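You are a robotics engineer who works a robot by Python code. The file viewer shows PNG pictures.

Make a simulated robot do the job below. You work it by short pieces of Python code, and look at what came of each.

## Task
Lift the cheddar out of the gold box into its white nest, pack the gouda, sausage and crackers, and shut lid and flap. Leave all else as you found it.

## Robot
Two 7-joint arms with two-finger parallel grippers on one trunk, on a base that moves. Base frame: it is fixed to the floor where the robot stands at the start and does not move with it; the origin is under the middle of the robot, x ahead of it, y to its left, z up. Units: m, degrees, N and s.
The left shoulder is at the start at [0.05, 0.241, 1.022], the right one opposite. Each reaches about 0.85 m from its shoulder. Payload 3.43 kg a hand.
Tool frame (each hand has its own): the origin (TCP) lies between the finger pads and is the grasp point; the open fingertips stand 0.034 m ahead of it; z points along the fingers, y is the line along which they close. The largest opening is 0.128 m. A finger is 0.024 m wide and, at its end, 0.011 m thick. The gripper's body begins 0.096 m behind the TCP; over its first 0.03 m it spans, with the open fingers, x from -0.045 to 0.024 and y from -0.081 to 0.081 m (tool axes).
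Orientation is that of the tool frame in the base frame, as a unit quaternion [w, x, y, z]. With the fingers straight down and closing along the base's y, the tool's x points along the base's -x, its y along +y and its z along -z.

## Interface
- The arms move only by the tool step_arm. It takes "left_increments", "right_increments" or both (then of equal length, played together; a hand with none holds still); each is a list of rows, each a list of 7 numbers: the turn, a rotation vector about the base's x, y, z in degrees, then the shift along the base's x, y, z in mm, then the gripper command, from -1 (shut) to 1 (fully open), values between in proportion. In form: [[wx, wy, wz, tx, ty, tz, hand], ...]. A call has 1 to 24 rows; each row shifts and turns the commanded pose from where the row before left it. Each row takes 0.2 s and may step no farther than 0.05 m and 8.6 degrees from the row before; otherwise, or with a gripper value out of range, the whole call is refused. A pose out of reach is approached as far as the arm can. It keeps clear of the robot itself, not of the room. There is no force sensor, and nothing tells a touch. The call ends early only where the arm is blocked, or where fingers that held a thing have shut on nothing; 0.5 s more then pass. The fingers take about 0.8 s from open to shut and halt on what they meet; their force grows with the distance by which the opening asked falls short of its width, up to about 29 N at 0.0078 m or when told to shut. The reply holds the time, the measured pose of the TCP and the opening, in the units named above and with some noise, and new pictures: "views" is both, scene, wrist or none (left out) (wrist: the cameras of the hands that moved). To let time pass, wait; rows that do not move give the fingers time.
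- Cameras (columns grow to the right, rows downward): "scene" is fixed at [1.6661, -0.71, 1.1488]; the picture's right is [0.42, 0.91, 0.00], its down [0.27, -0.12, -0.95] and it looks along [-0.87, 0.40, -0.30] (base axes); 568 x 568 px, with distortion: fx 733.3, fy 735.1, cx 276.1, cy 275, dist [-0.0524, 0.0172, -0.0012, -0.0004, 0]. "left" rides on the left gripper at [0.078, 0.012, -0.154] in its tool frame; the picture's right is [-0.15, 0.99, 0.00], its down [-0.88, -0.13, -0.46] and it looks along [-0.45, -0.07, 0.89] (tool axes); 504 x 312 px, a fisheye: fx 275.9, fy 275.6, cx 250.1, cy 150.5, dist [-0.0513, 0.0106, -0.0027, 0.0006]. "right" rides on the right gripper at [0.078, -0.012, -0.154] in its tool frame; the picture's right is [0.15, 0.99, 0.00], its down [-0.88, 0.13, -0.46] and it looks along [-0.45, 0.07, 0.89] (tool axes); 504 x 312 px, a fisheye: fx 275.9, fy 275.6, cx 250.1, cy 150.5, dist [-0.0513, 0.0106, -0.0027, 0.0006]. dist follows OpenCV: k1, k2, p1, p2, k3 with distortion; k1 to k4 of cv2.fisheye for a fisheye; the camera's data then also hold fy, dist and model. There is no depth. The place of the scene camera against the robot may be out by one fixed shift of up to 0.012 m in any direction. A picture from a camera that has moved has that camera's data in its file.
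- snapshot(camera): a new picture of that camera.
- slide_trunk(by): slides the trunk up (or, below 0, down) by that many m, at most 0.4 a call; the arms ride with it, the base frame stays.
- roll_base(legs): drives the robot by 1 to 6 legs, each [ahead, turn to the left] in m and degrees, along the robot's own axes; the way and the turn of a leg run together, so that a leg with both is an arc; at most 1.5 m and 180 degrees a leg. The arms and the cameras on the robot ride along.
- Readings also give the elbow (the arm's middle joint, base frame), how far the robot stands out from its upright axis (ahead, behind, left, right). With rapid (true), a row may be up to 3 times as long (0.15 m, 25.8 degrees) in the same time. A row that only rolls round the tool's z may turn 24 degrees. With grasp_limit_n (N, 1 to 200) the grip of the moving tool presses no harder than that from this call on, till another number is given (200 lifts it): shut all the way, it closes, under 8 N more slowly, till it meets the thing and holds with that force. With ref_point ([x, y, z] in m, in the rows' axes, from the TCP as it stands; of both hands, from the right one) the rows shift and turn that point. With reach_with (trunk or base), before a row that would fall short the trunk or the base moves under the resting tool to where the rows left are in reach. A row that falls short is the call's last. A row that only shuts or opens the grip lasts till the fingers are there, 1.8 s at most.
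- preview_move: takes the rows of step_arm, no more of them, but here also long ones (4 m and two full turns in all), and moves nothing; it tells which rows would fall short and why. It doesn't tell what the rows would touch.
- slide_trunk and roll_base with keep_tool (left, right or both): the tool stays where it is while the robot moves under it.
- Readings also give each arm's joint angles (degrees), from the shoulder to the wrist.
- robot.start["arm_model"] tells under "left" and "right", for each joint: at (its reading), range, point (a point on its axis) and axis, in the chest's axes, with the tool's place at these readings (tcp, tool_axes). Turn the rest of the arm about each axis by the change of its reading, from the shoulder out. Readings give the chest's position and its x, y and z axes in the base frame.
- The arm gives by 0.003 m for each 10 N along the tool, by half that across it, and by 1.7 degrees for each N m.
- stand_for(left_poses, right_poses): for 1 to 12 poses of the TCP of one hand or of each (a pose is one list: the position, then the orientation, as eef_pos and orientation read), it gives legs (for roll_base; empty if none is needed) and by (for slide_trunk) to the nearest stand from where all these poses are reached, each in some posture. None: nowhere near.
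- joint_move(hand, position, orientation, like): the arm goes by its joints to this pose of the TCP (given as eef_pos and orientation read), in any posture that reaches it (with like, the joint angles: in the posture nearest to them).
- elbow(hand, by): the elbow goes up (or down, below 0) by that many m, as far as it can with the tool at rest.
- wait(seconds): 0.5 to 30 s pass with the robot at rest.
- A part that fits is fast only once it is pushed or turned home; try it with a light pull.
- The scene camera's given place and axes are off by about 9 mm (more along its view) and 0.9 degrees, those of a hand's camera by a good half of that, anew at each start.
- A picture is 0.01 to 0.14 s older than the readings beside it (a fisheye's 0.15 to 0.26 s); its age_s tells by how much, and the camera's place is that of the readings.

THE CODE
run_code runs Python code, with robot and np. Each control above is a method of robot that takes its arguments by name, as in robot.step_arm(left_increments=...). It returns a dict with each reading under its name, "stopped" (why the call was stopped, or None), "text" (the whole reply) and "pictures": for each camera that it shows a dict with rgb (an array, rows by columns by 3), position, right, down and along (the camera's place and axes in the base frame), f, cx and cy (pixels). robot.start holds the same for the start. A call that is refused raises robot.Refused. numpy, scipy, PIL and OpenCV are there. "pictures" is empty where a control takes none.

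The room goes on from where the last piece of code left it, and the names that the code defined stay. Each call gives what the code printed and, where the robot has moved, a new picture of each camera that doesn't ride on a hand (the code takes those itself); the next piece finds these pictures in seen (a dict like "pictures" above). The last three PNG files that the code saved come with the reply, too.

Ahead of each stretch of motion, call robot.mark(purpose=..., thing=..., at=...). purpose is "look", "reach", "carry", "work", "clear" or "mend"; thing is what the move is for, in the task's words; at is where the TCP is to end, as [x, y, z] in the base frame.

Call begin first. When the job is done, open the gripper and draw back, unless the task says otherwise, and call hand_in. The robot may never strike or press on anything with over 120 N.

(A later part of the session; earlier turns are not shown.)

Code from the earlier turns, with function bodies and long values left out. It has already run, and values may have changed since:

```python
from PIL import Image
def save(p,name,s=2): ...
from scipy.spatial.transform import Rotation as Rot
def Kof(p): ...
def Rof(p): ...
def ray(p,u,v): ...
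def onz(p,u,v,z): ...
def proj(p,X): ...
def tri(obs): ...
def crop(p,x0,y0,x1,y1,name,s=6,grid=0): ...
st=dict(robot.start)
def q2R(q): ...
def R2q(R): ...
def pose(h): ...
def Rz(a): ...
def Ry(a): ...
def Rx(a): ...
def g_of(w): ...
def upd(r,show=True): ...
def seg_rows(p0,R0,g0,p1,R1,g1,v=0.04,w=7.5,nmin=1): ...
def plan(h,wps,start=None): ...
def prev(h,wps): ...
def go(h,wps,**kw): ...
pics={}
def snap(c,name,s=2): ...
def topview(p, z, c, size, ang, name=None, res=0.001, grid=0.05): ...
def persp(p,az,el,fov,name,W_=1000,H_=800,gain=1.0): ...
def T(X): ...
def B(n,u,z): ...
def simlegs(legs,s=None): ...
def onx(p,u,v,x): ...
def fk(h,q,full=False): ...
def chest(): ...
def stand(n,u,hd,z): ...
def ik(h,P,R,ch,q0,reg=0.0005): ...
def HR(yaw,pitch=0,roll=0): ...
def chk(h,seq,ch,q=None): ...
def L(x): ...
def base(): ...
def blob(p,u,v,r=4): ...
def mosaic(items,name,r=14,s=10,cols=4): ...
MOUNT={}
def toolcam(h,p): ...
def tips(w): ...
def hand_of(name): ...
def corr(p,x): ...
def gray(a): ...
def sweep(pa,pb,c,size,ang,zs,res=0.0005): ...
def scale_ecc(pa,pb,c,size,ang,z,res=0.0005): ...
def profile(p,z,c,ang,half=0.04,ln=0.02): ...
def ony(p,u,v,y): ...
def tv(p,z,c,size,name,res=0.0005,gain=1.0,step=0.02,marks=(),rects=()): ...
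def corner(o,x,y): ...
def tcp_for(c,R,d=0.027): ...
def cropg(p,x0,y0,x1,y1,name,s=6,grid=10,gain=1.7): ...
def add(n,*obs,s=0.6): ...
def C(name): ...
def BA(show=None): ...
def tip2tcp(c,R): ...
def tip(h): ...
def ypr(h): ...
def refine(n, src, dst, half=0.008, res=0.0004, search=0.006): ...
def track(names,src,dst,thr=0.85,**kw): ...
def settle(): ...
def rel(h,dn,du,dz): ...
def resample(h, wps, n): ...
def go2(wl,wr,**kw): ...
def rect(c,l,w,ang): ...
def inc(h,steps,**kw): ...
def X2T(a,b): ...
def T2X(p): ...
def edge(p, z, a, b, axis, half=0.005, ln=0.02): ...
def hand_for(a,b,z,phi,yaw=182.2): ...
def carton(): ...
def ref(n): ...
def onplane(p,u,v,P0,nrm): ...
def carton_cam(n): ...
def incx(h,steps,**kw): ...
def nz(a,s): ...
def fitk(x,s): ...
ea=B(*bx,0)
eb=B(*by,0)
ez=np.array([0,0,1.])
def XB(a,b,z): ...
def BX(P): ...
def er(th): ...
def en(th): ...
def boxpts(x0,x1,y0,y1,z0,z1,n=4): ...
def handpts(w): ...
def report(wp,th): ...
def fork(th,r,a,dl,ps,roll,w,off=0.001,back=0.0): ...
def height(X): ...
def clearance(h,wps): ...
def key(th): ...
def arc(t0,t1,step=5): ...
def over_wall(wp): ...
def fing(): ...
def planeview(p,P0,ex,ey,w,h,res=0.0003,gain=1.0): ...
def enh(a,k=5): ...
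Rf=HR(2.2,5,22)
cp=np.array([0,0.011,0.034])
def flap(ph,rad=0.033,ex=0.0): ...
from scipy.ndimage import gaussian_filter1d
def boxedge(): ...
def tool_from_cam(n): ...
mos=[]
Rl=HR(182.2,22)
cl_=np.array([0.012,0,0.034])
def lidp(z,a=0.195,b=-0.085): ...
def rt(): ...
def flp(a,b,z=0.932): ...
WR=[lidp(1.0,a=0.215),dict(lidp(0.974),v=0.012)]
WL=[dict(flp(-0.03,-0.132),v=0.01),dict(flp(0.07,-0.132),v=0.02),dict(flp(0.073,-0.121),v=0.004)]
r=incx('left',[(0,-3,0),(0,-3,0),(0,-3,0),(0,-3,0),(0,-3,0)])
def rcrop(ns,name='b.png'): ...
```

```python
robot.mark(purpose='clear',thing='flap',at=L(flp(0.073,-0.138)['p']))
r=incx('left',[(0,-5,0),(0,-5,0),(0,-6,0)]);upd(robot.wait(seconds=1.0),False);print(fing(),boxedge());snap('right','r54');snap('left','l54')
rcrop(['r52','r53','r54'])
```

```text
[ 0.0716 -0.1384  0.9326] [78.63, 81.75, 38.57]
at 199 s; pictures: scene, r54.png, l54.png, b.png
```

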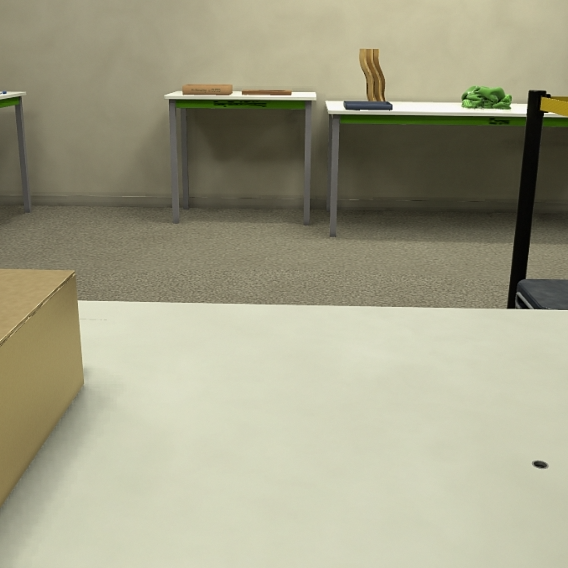

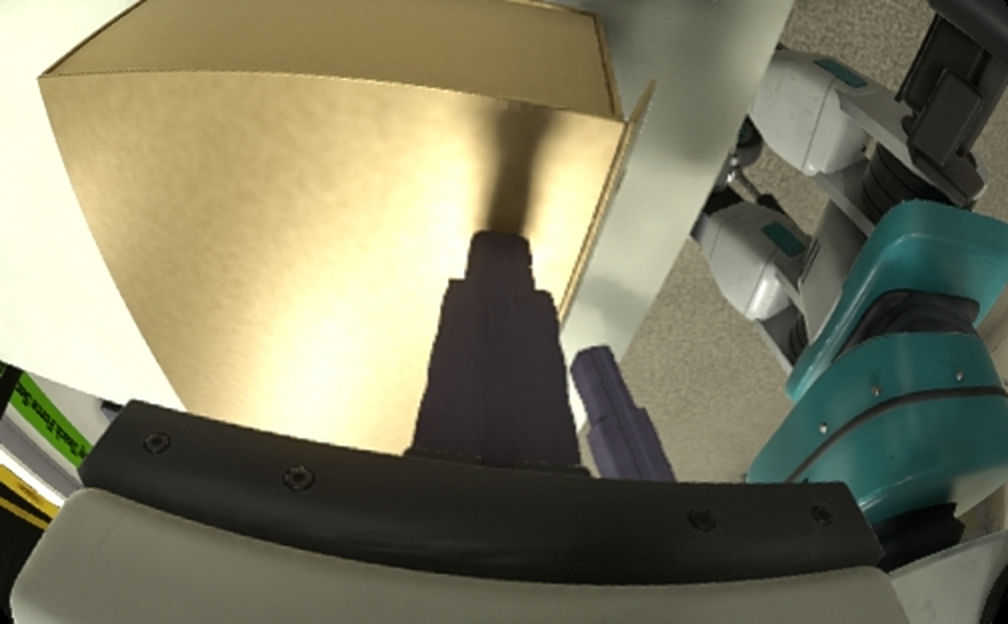

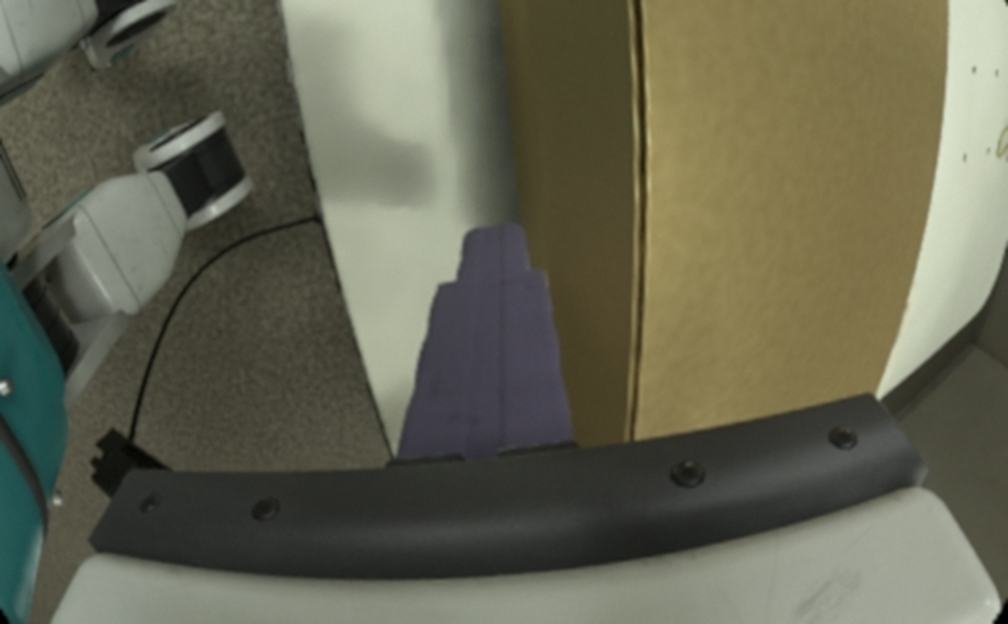

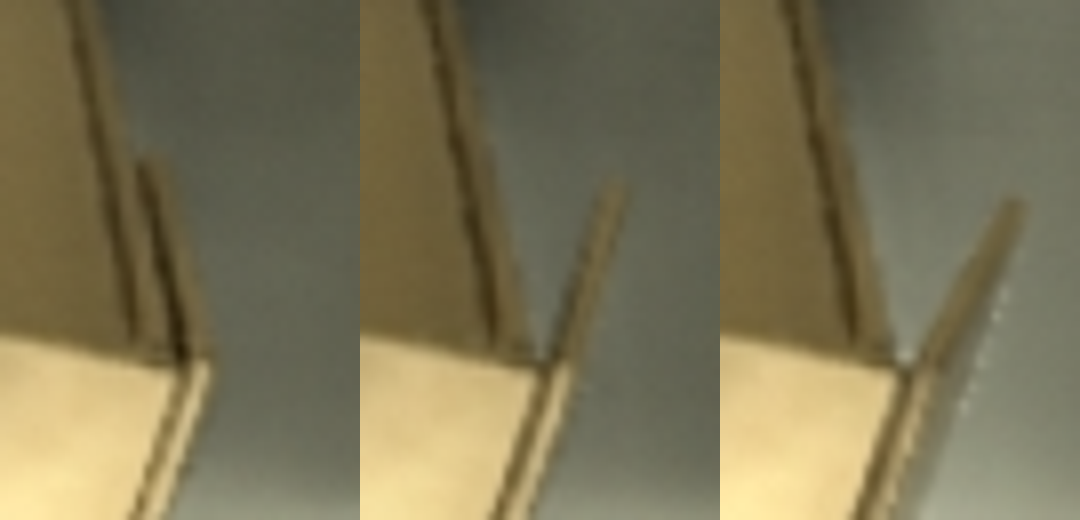

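```python
def fang(n,tipuv,hin=(290+(205%360)/8-.5,15+362/8-.5)):
    p=C(n);t=BX(onplane(p,*tipuv,XB(0.249,0,0),ea));h=BX(onplane(p,*hin,XB(0.249,0,0),ea));d=t-h;return np.degrees(np.arctan2(-d[2],-d[1])).round(1),np.linalg.norm(d).round(4),t,h
print(fang('r52',(290+155/8-.5,15+153/8-.5),(290+202/8-.5,15+362/8-.5)))
print(fang('r53',(290+258/8-.5,15+178/8-.5),(290+203/8-.5,15+362/8-.5)))
print(fang('r54',(290+297/8-.5,15+199/8-.5),(290+206/8-.5,15+368/8-.5)))
print(fang('r44',(323,154),(291,149.7)))
```

```text
(np.float64(89.6), np.float64(0.0397), array([ 0.249 , -0.1173,  0.9295]), array([ 0.249 , -0.117 ,  0.9692]))
(np.float64(75.4), np.float64(0.0415), array([ 0.249 , -0.1272,  0.9271]), array([ 0.249 , -0.1168,  0.9672]))
(np.float64(70.2), np.float64(0.0406), array([ 0.249 , -0.1307,  0.9299]), array([ 0.249 , -0.1169,  0.9681]))
(np.float64(60.2), np.float64(0.042), array([ 0.249 , -0.1413,  0.9279]), array([ 0.249 , -0.1204,  0.9644]))
at 199 s; pictures: none, as the robot has not moved
```

```python
robot.mark(purpose='work',thing='flap',at=L(flp(0.073,-0.1135)['p']))
r=incx('left',[(0,8,0),(0,8,0),(0,6,0),(0,3,0),(0,3,0)]);print(r['stopped']);upd(robot.wait(seconds=30),False);print(fing(),ypr('left'),rt(),boxedge());snap('right','r55')
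r=incx('left',[(0,-3,0),(0,-3,0),(0,-4,0),(0,-6,0)]);upd(robot.wait(seconds=1.5),False);print(fing(),boxedge());snap('right','r56');snap('left','l56')
rcrop(['r54','r55','r56'])
```

```text
None
[ 0.0731 -0.113   0.9333] [ 2.4104  4.9421 21.5899] [ 0.1952 -0.0843  0.9687] [78.77, 81.89, 39.26]
[ 0.0718 -0.1251  0.9344] [78.76, 81.87, 39.31]
at 232 s; pictures: scene, r56.png, l56.png, b.png
```

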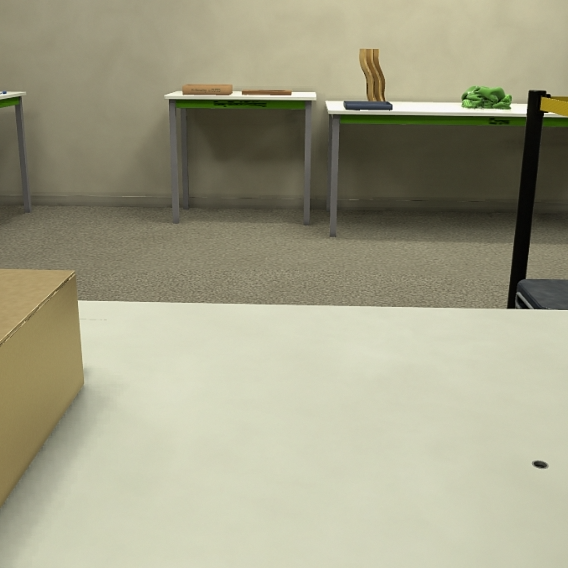

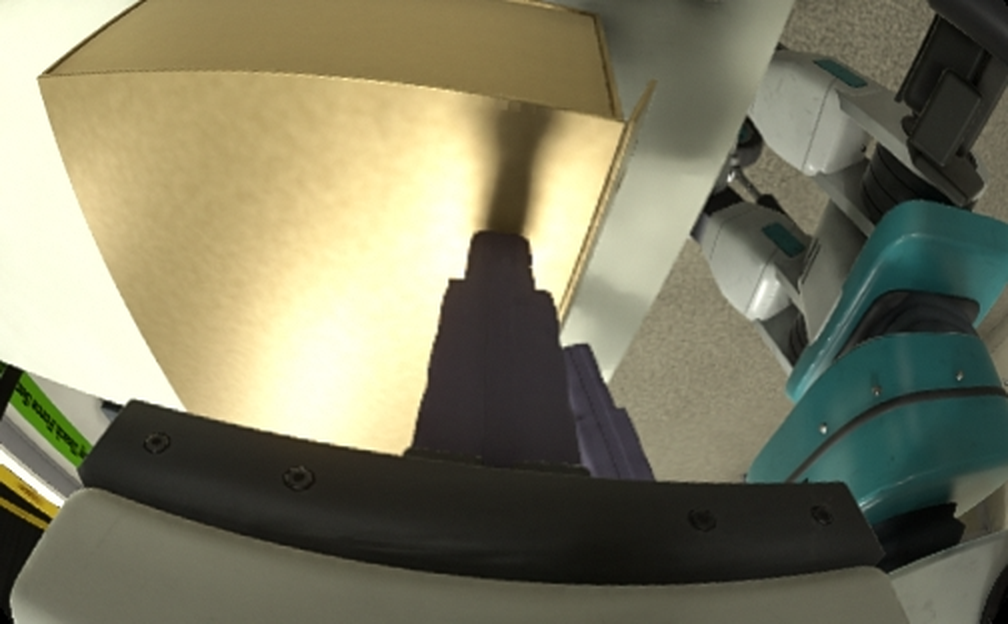

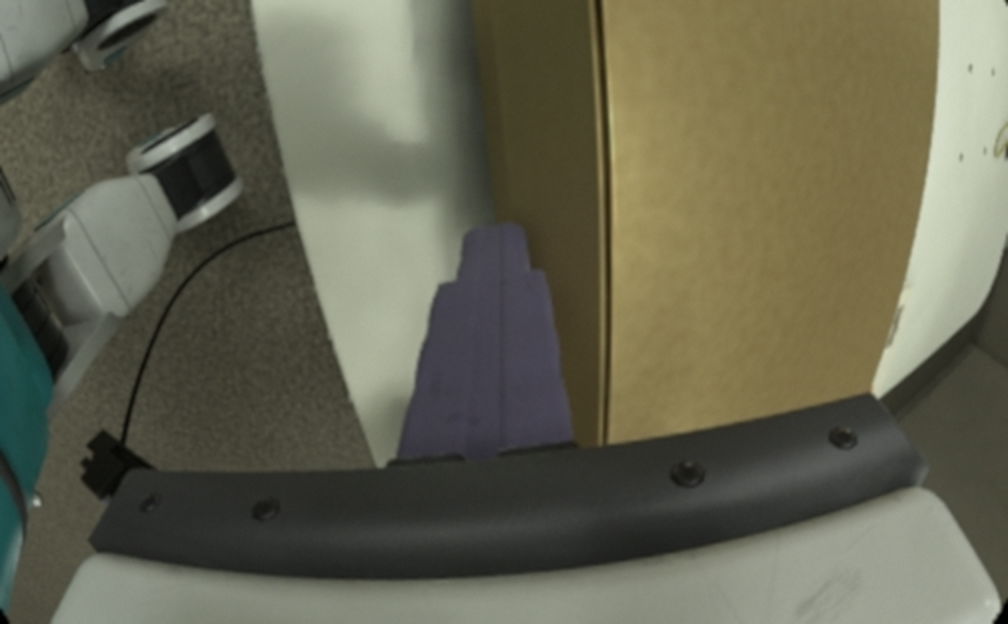

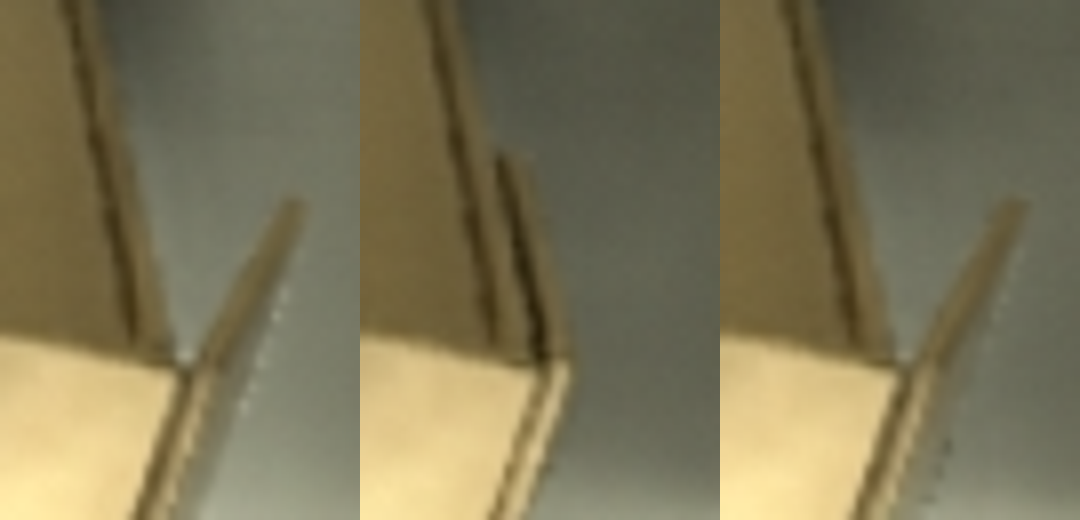

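```python
def cb(a): return -0.1140-(a-0.073)*0.0135
def flq(a,ex,pitch,z=0.936): R=HR(1.4,pitch,22);return dict(p=XB(a,cb(a)+ex,z)-R.apply(cp),R=R)
Rr=HR(182.2,32);WR=[dict(p=rel('right',0.004,0,0.025),v=0.013),dict(p=XB(0.33,-0.085,1.03)-Rr.apply(cl_),R=Rr,g=1.0,v=0.03)]
WL=[dict(flq(0.073,-0.002,6),v=0.005),flq(0.08,0.0015,7),dict(flq(0.204,0.0018,22),v=0.007),dict(flq(0.232,0.0018,25),v=0.007)]
r1_=prev('right',WR);r2_=prev('left',WL)
if 'every row' in r1_['text']:
    robot.mark(purpose='clear',thing='lid',at=L(WR[-1]['p']));go('right',WR);settle();print(T(st['right_elbow']));snap('right','r57')
    r2_=prev('left',WL)
    if 'every row' in r2_['text']:
        robot.mark(purpose='work',thing='flap',at=L(WL[-1]['p']));go('left',WL);print(fing(),boxedge())
        r=incx('left',[(0,-4,0),(-3,-8,0),(-6,-10,0)]);upd(robot.wait(seconds=1.5),False);print(fing(),boxedge());snap('right','r58');snap('left','l58')
```

```text
every row is in reach
left hand would fall short: row 3, 4 (row 3: the arm would meet the robot's body; short by 0.009 m and 1.0 degrees; no clear posture reaches the last pose from here; it does with the base -0.1 m ahead and 0.0 to the left; it does with the tool turned by [5.0, -14.0, 1.0] degrees about the base axes; with reach_with the robot looks for a place from which the rows are in reach)
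t 234.4 stopped None
left [1.0598, -0.9077, 0.9611] [0.086, 0.222, 0.955, 0.175] w 0.0 q [112.3, -8.5, -98.3, 109.3, 84.4, -74.4, 21.5] elb [0.7734, -0.8021, 1.268]
right [1.328, -0.971, 1.0607] [-0.061, 0.935, -0.227, -0.267] w 0.128 q [39.8, 104.0, -29.2, 104.1, 133.8, -88.8, -71.1] elb [1.3668, -1.3163, 1.2133]
base [0.8429, -1.1731, 72.7] chest [0.8419, -1.1719, 1.1518]
[ 1.8378 -0.4726  1.2133]
left hand would fall short: row 3, 4 (row 3: the arm would meet the robot's body; short by 0.007 m and 1.0 degrees; no clear posture reaches the last pose from here; it does with the base -0.1 m ahead and 0.0 to the left; it does with the tool turned by [5.0, -14.0, 1.0] degrees about the base axes; with reach_with the robot looks for a place from which the rows are in reach)
at 235 s; pictures: scene, r57.png
```

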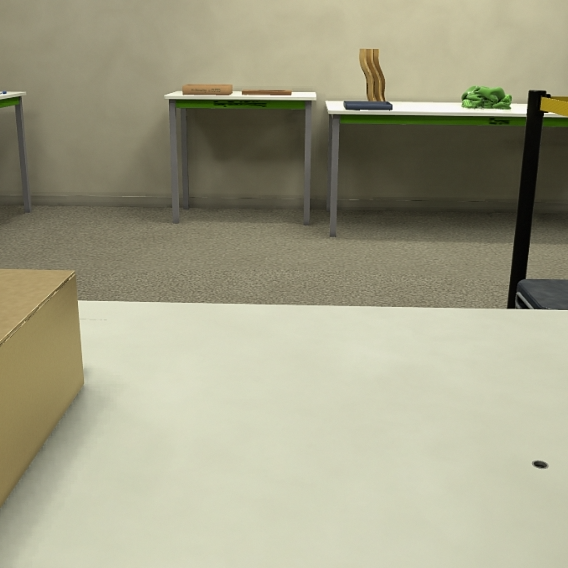

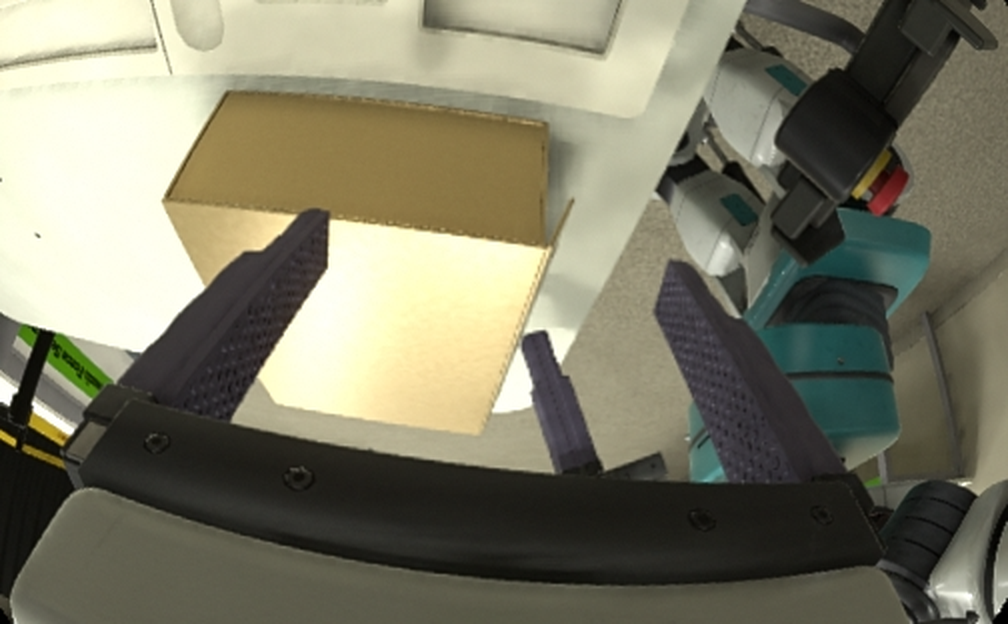

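```python
def flq(a,ex,pitch,z=0.936,roll=22): R=HR(1.4,pitch,roll);return dict(p=XB(a,cb(a)+ex,z)-R.apply(cp),R=R)
for pt,rl in((32,20),(36,18),(40,17),(30,15)):
    WL=[dict(flq(0.073,-0.002,8),v=0.005),flq(0.08,0.0015,10),dict(flq(0.204,0.0018,pt,roll=rl),v=0.007),dict(flq(0.228,0.0018,pt+4,roll=rl),v=0.007)];print(pt,rl,end=' ');prev('left',WL+[flq(0.215,-0.02,pt+4,roll=rl)])
```

```text
32 20 every row is in reach
36 18 every row is in reach
40 17 every row is in reach
30 15 every row is in reach
at 235 s; pictures: scene
```

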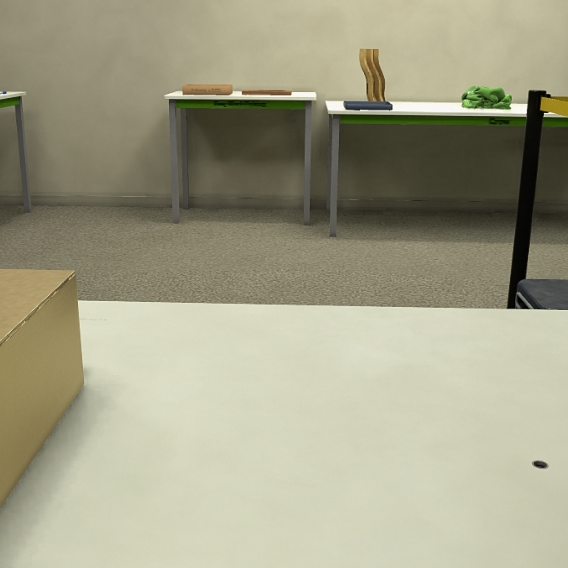

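```python
WL=[dict(flq(0.073,-0.002,8),v=0.005),flq(0.08,0.002,10),dict(flq(0.204,0.0025,33,roll=19),v=0.008),dict(flq(0.226,0.0025,37,roll=19),v=0.008)]
robot.mark(purpose='work',thing='flap',at=L(WL[-1]['p']));go('left',WL);settle();print(fing(),boxedge());snap('right','r58')
r=incx('left',[(0,-4,0),(-3,-8,0),(-6,-10,0)]);upd(robot.wait(seconds=1.5),False);print(fing(),boxedge());snap('right','r59');snap('left','l59')
def rcrop(ns,name='b.png'): Image.fromarray(np.hstack([np.array(Image.fromarray(pics[n]['rgb'][85:150,255:300]).resize((360,520),Image.BICUBIC)) for n in ns])).save(name)
rcrop(['r57','r58','r59'])
```

```text
t 239.8 stopped None
left [1.1893, -0.9573, 0.9591] [0.342, 0.178, 0.92, 0.076] w 0.0 q [97.9, -11.4, -97.8, 100.9, 62.8, -51.0, 31.5] elb [0.7916, -0.7935, 1.1911]
right [1.3278, -0.9712, 1.0604] [-0.06, 0.935, -0.228, -0.266] w 0.128 q [39.8, 103.9, -29.1, 104.1, 133.7, -88.9, -71.0] elb [1.3668, -1.3163, 1.2133]
base [0.843, -1.1731, 72.7] chest [0.8419, -1.1719, 1.1515]
[ 0.2257 -0.1134  0.9362] [79.06, 82.14, 42.04]
[ 0.2161 -0.1346  0.9368] [79.05, 82.14, 40.84]
at 243 s; pictures: scene, r59.png, l59.png, b.png
```

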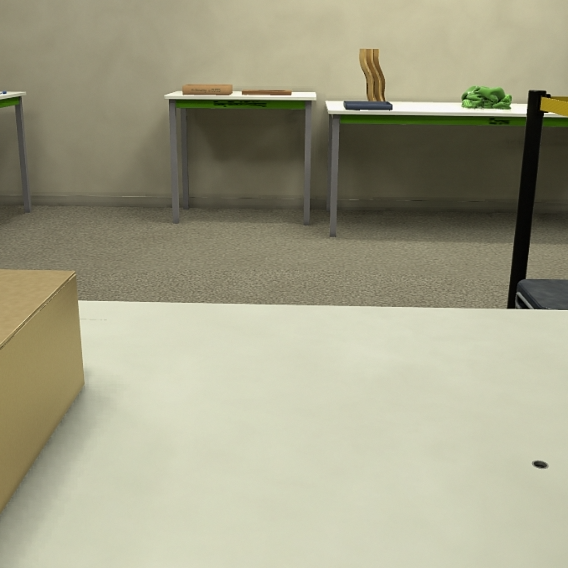

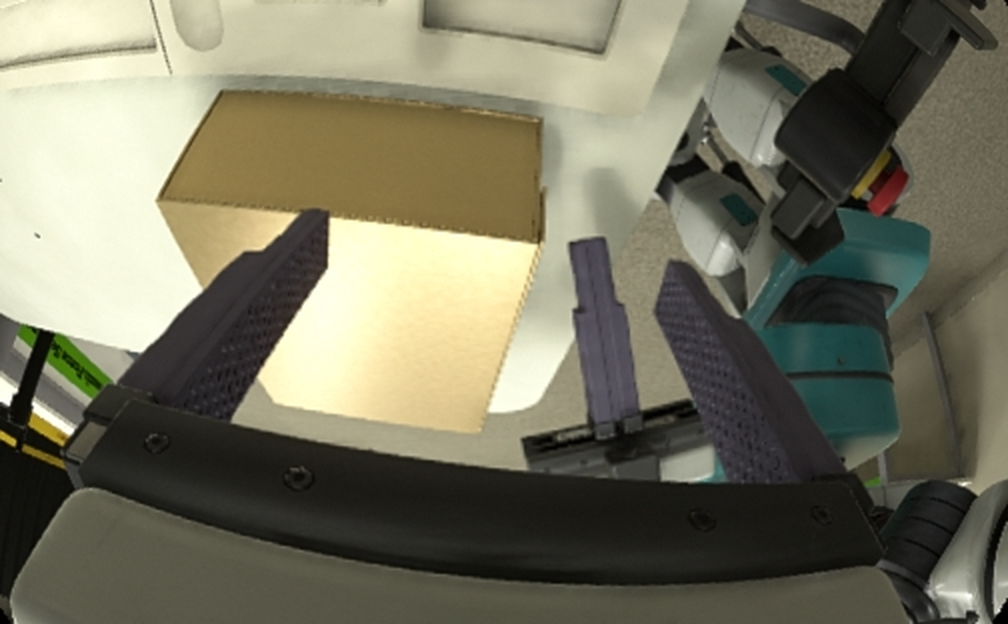

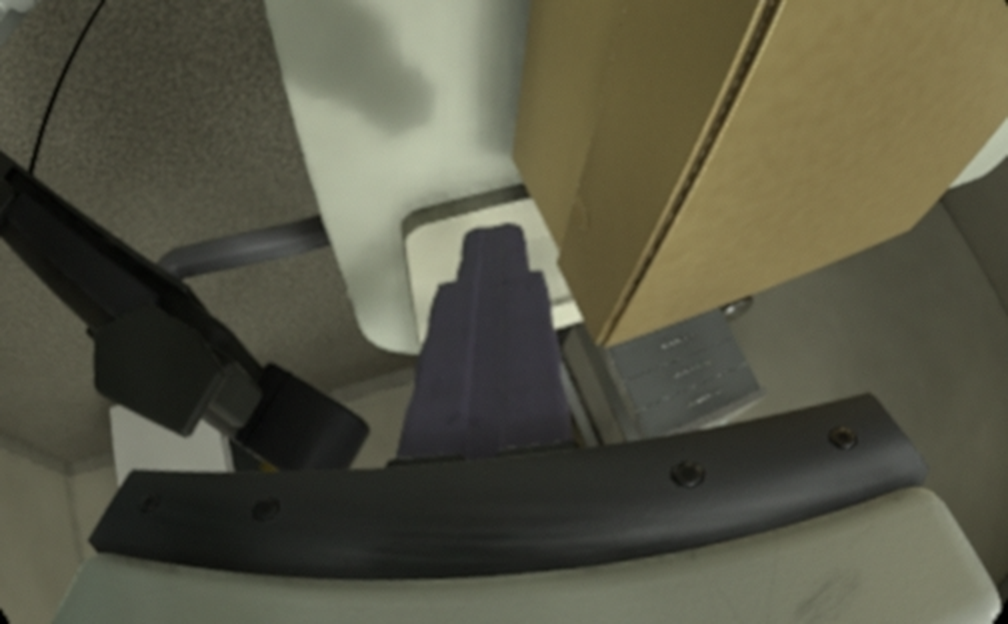

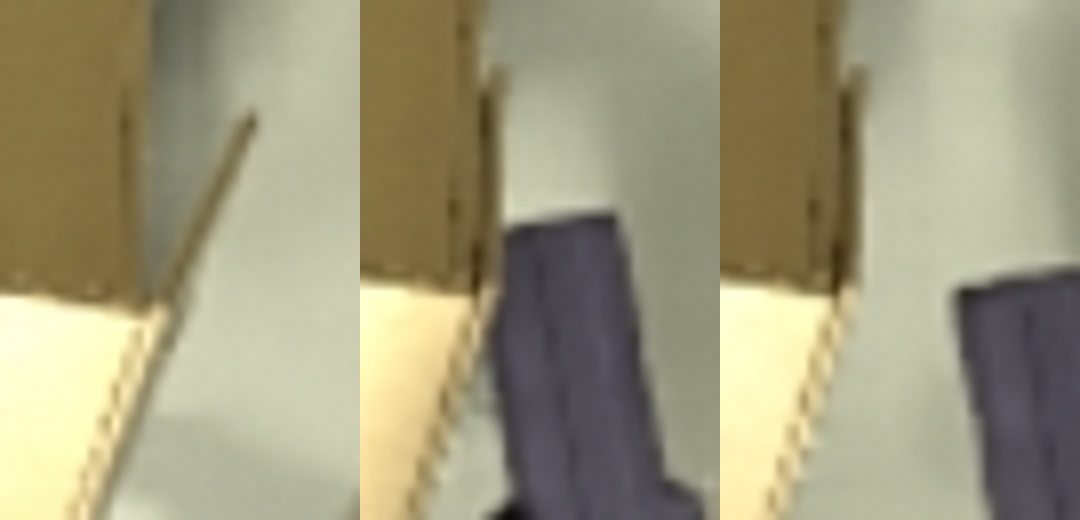

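```python
Ru=HR(25,30,0);WL=[dict(p=rel('left',-0.03,-0.004,0.055),v=0.03),dict(p=XB(0.0,-0.14,1.10)-Ru.apply([0,0,0.034]),R=Ru,g=1.0,v=0.03)]
WR=[dict(p=rel('right',0.01,0.0,0.06))]
a=prev('left',WL);b=prev('right',WR)
robot.mark(purpose='clear',thing='gold box',at=L(WL[-1]['p']))
if 'every row' in a['text'] and 'every row' in b['text']:
    go2(WL,WR);upd(robot.wait(seconds=4),False);snap('right','r60');snap('left','l60')
    u,v=proj(C('l60'),B(1.697,0.16,0.885))[0];print(u,v)
    A=[tv(C(n),0.89,(1.69,0.16),(0.2,0.24),None,0.0005,1.0,0.02) for n in('r25','l60')];Image.fromarray(np.hstack(A)).save('a.png')
```

```text
every row is in reach
every row is in reach
t 245.4 stopped None
left [0.9851, -0.8657, 1.1294] [0.26, 0.036, 0.965, -0.012] w 0.1278 q [110.9, 26.8, -75.1, 116.0, 108.9, -73.6, 18.4] elb [0.5871, -0.7623, 1.2583]
right [1.3367, -0.9765, 1.1197] [-0.061, 0.934, -0.228, -0.267] w 0.128 q [36.5, 98.1, -11.5, 97.8, 132.0, -102.4, -63.4] elb [1.3766, -1.2979, 1.1967]
base [0.843, -1.1732, 72.7] chest [0.8414, -1.1732, 1.1544]
342.1644800681982 171.80256377983517
at 249 s; pictures: scene, r60.png, l60.png, a.png
```

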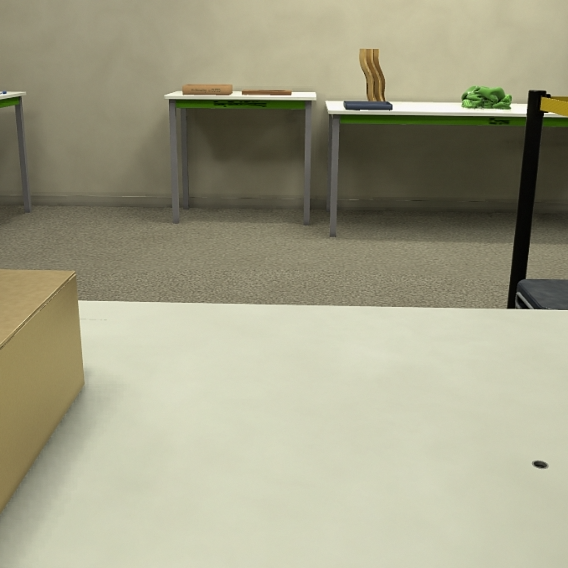

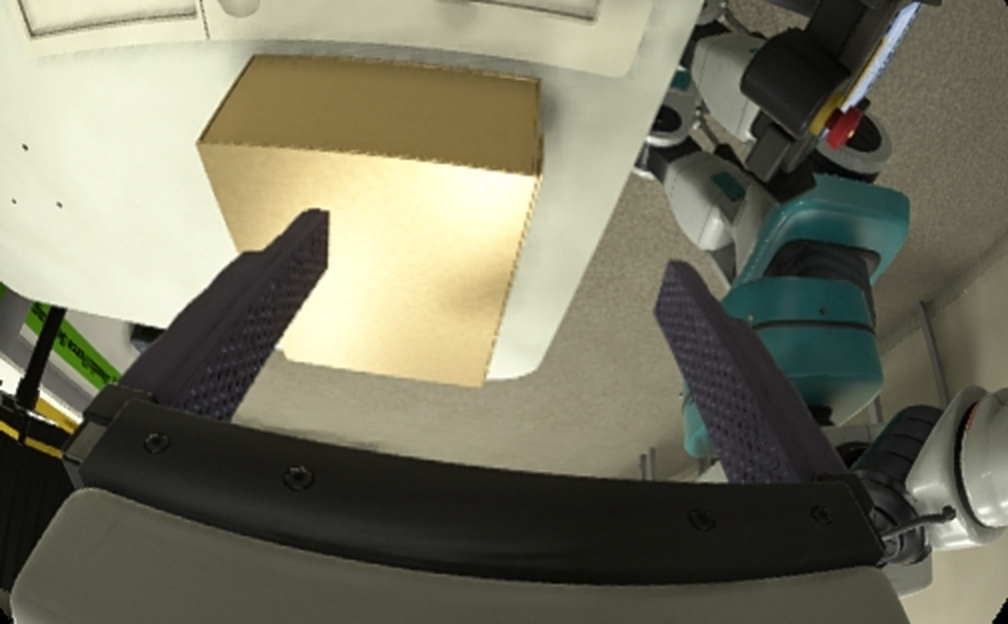

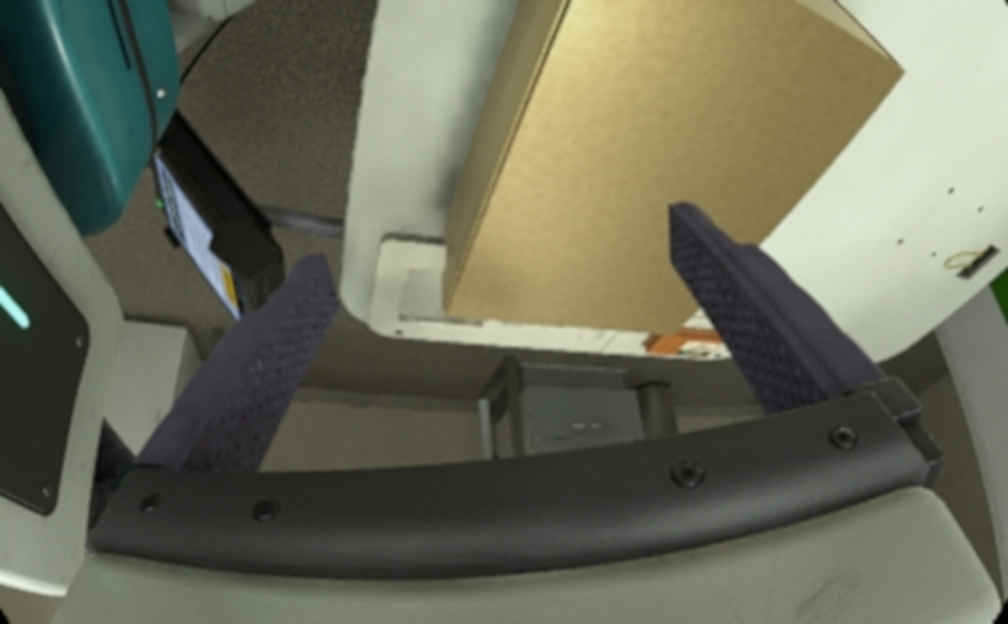

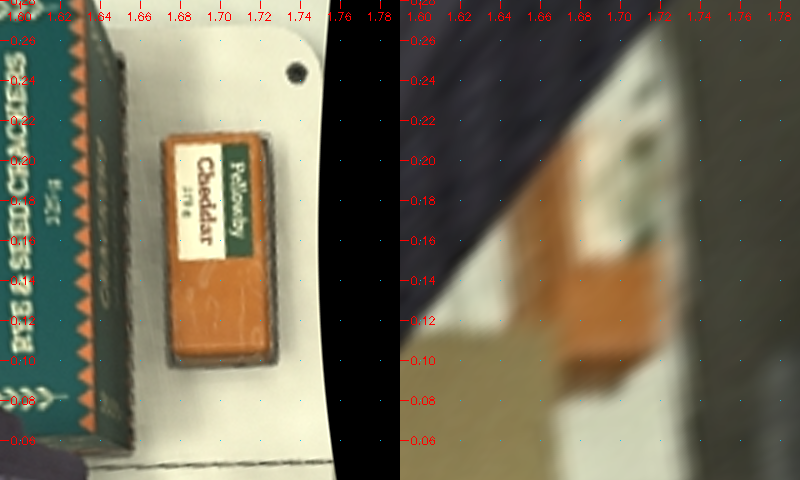

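Request:
hand_in()

```text
Handed in.
```

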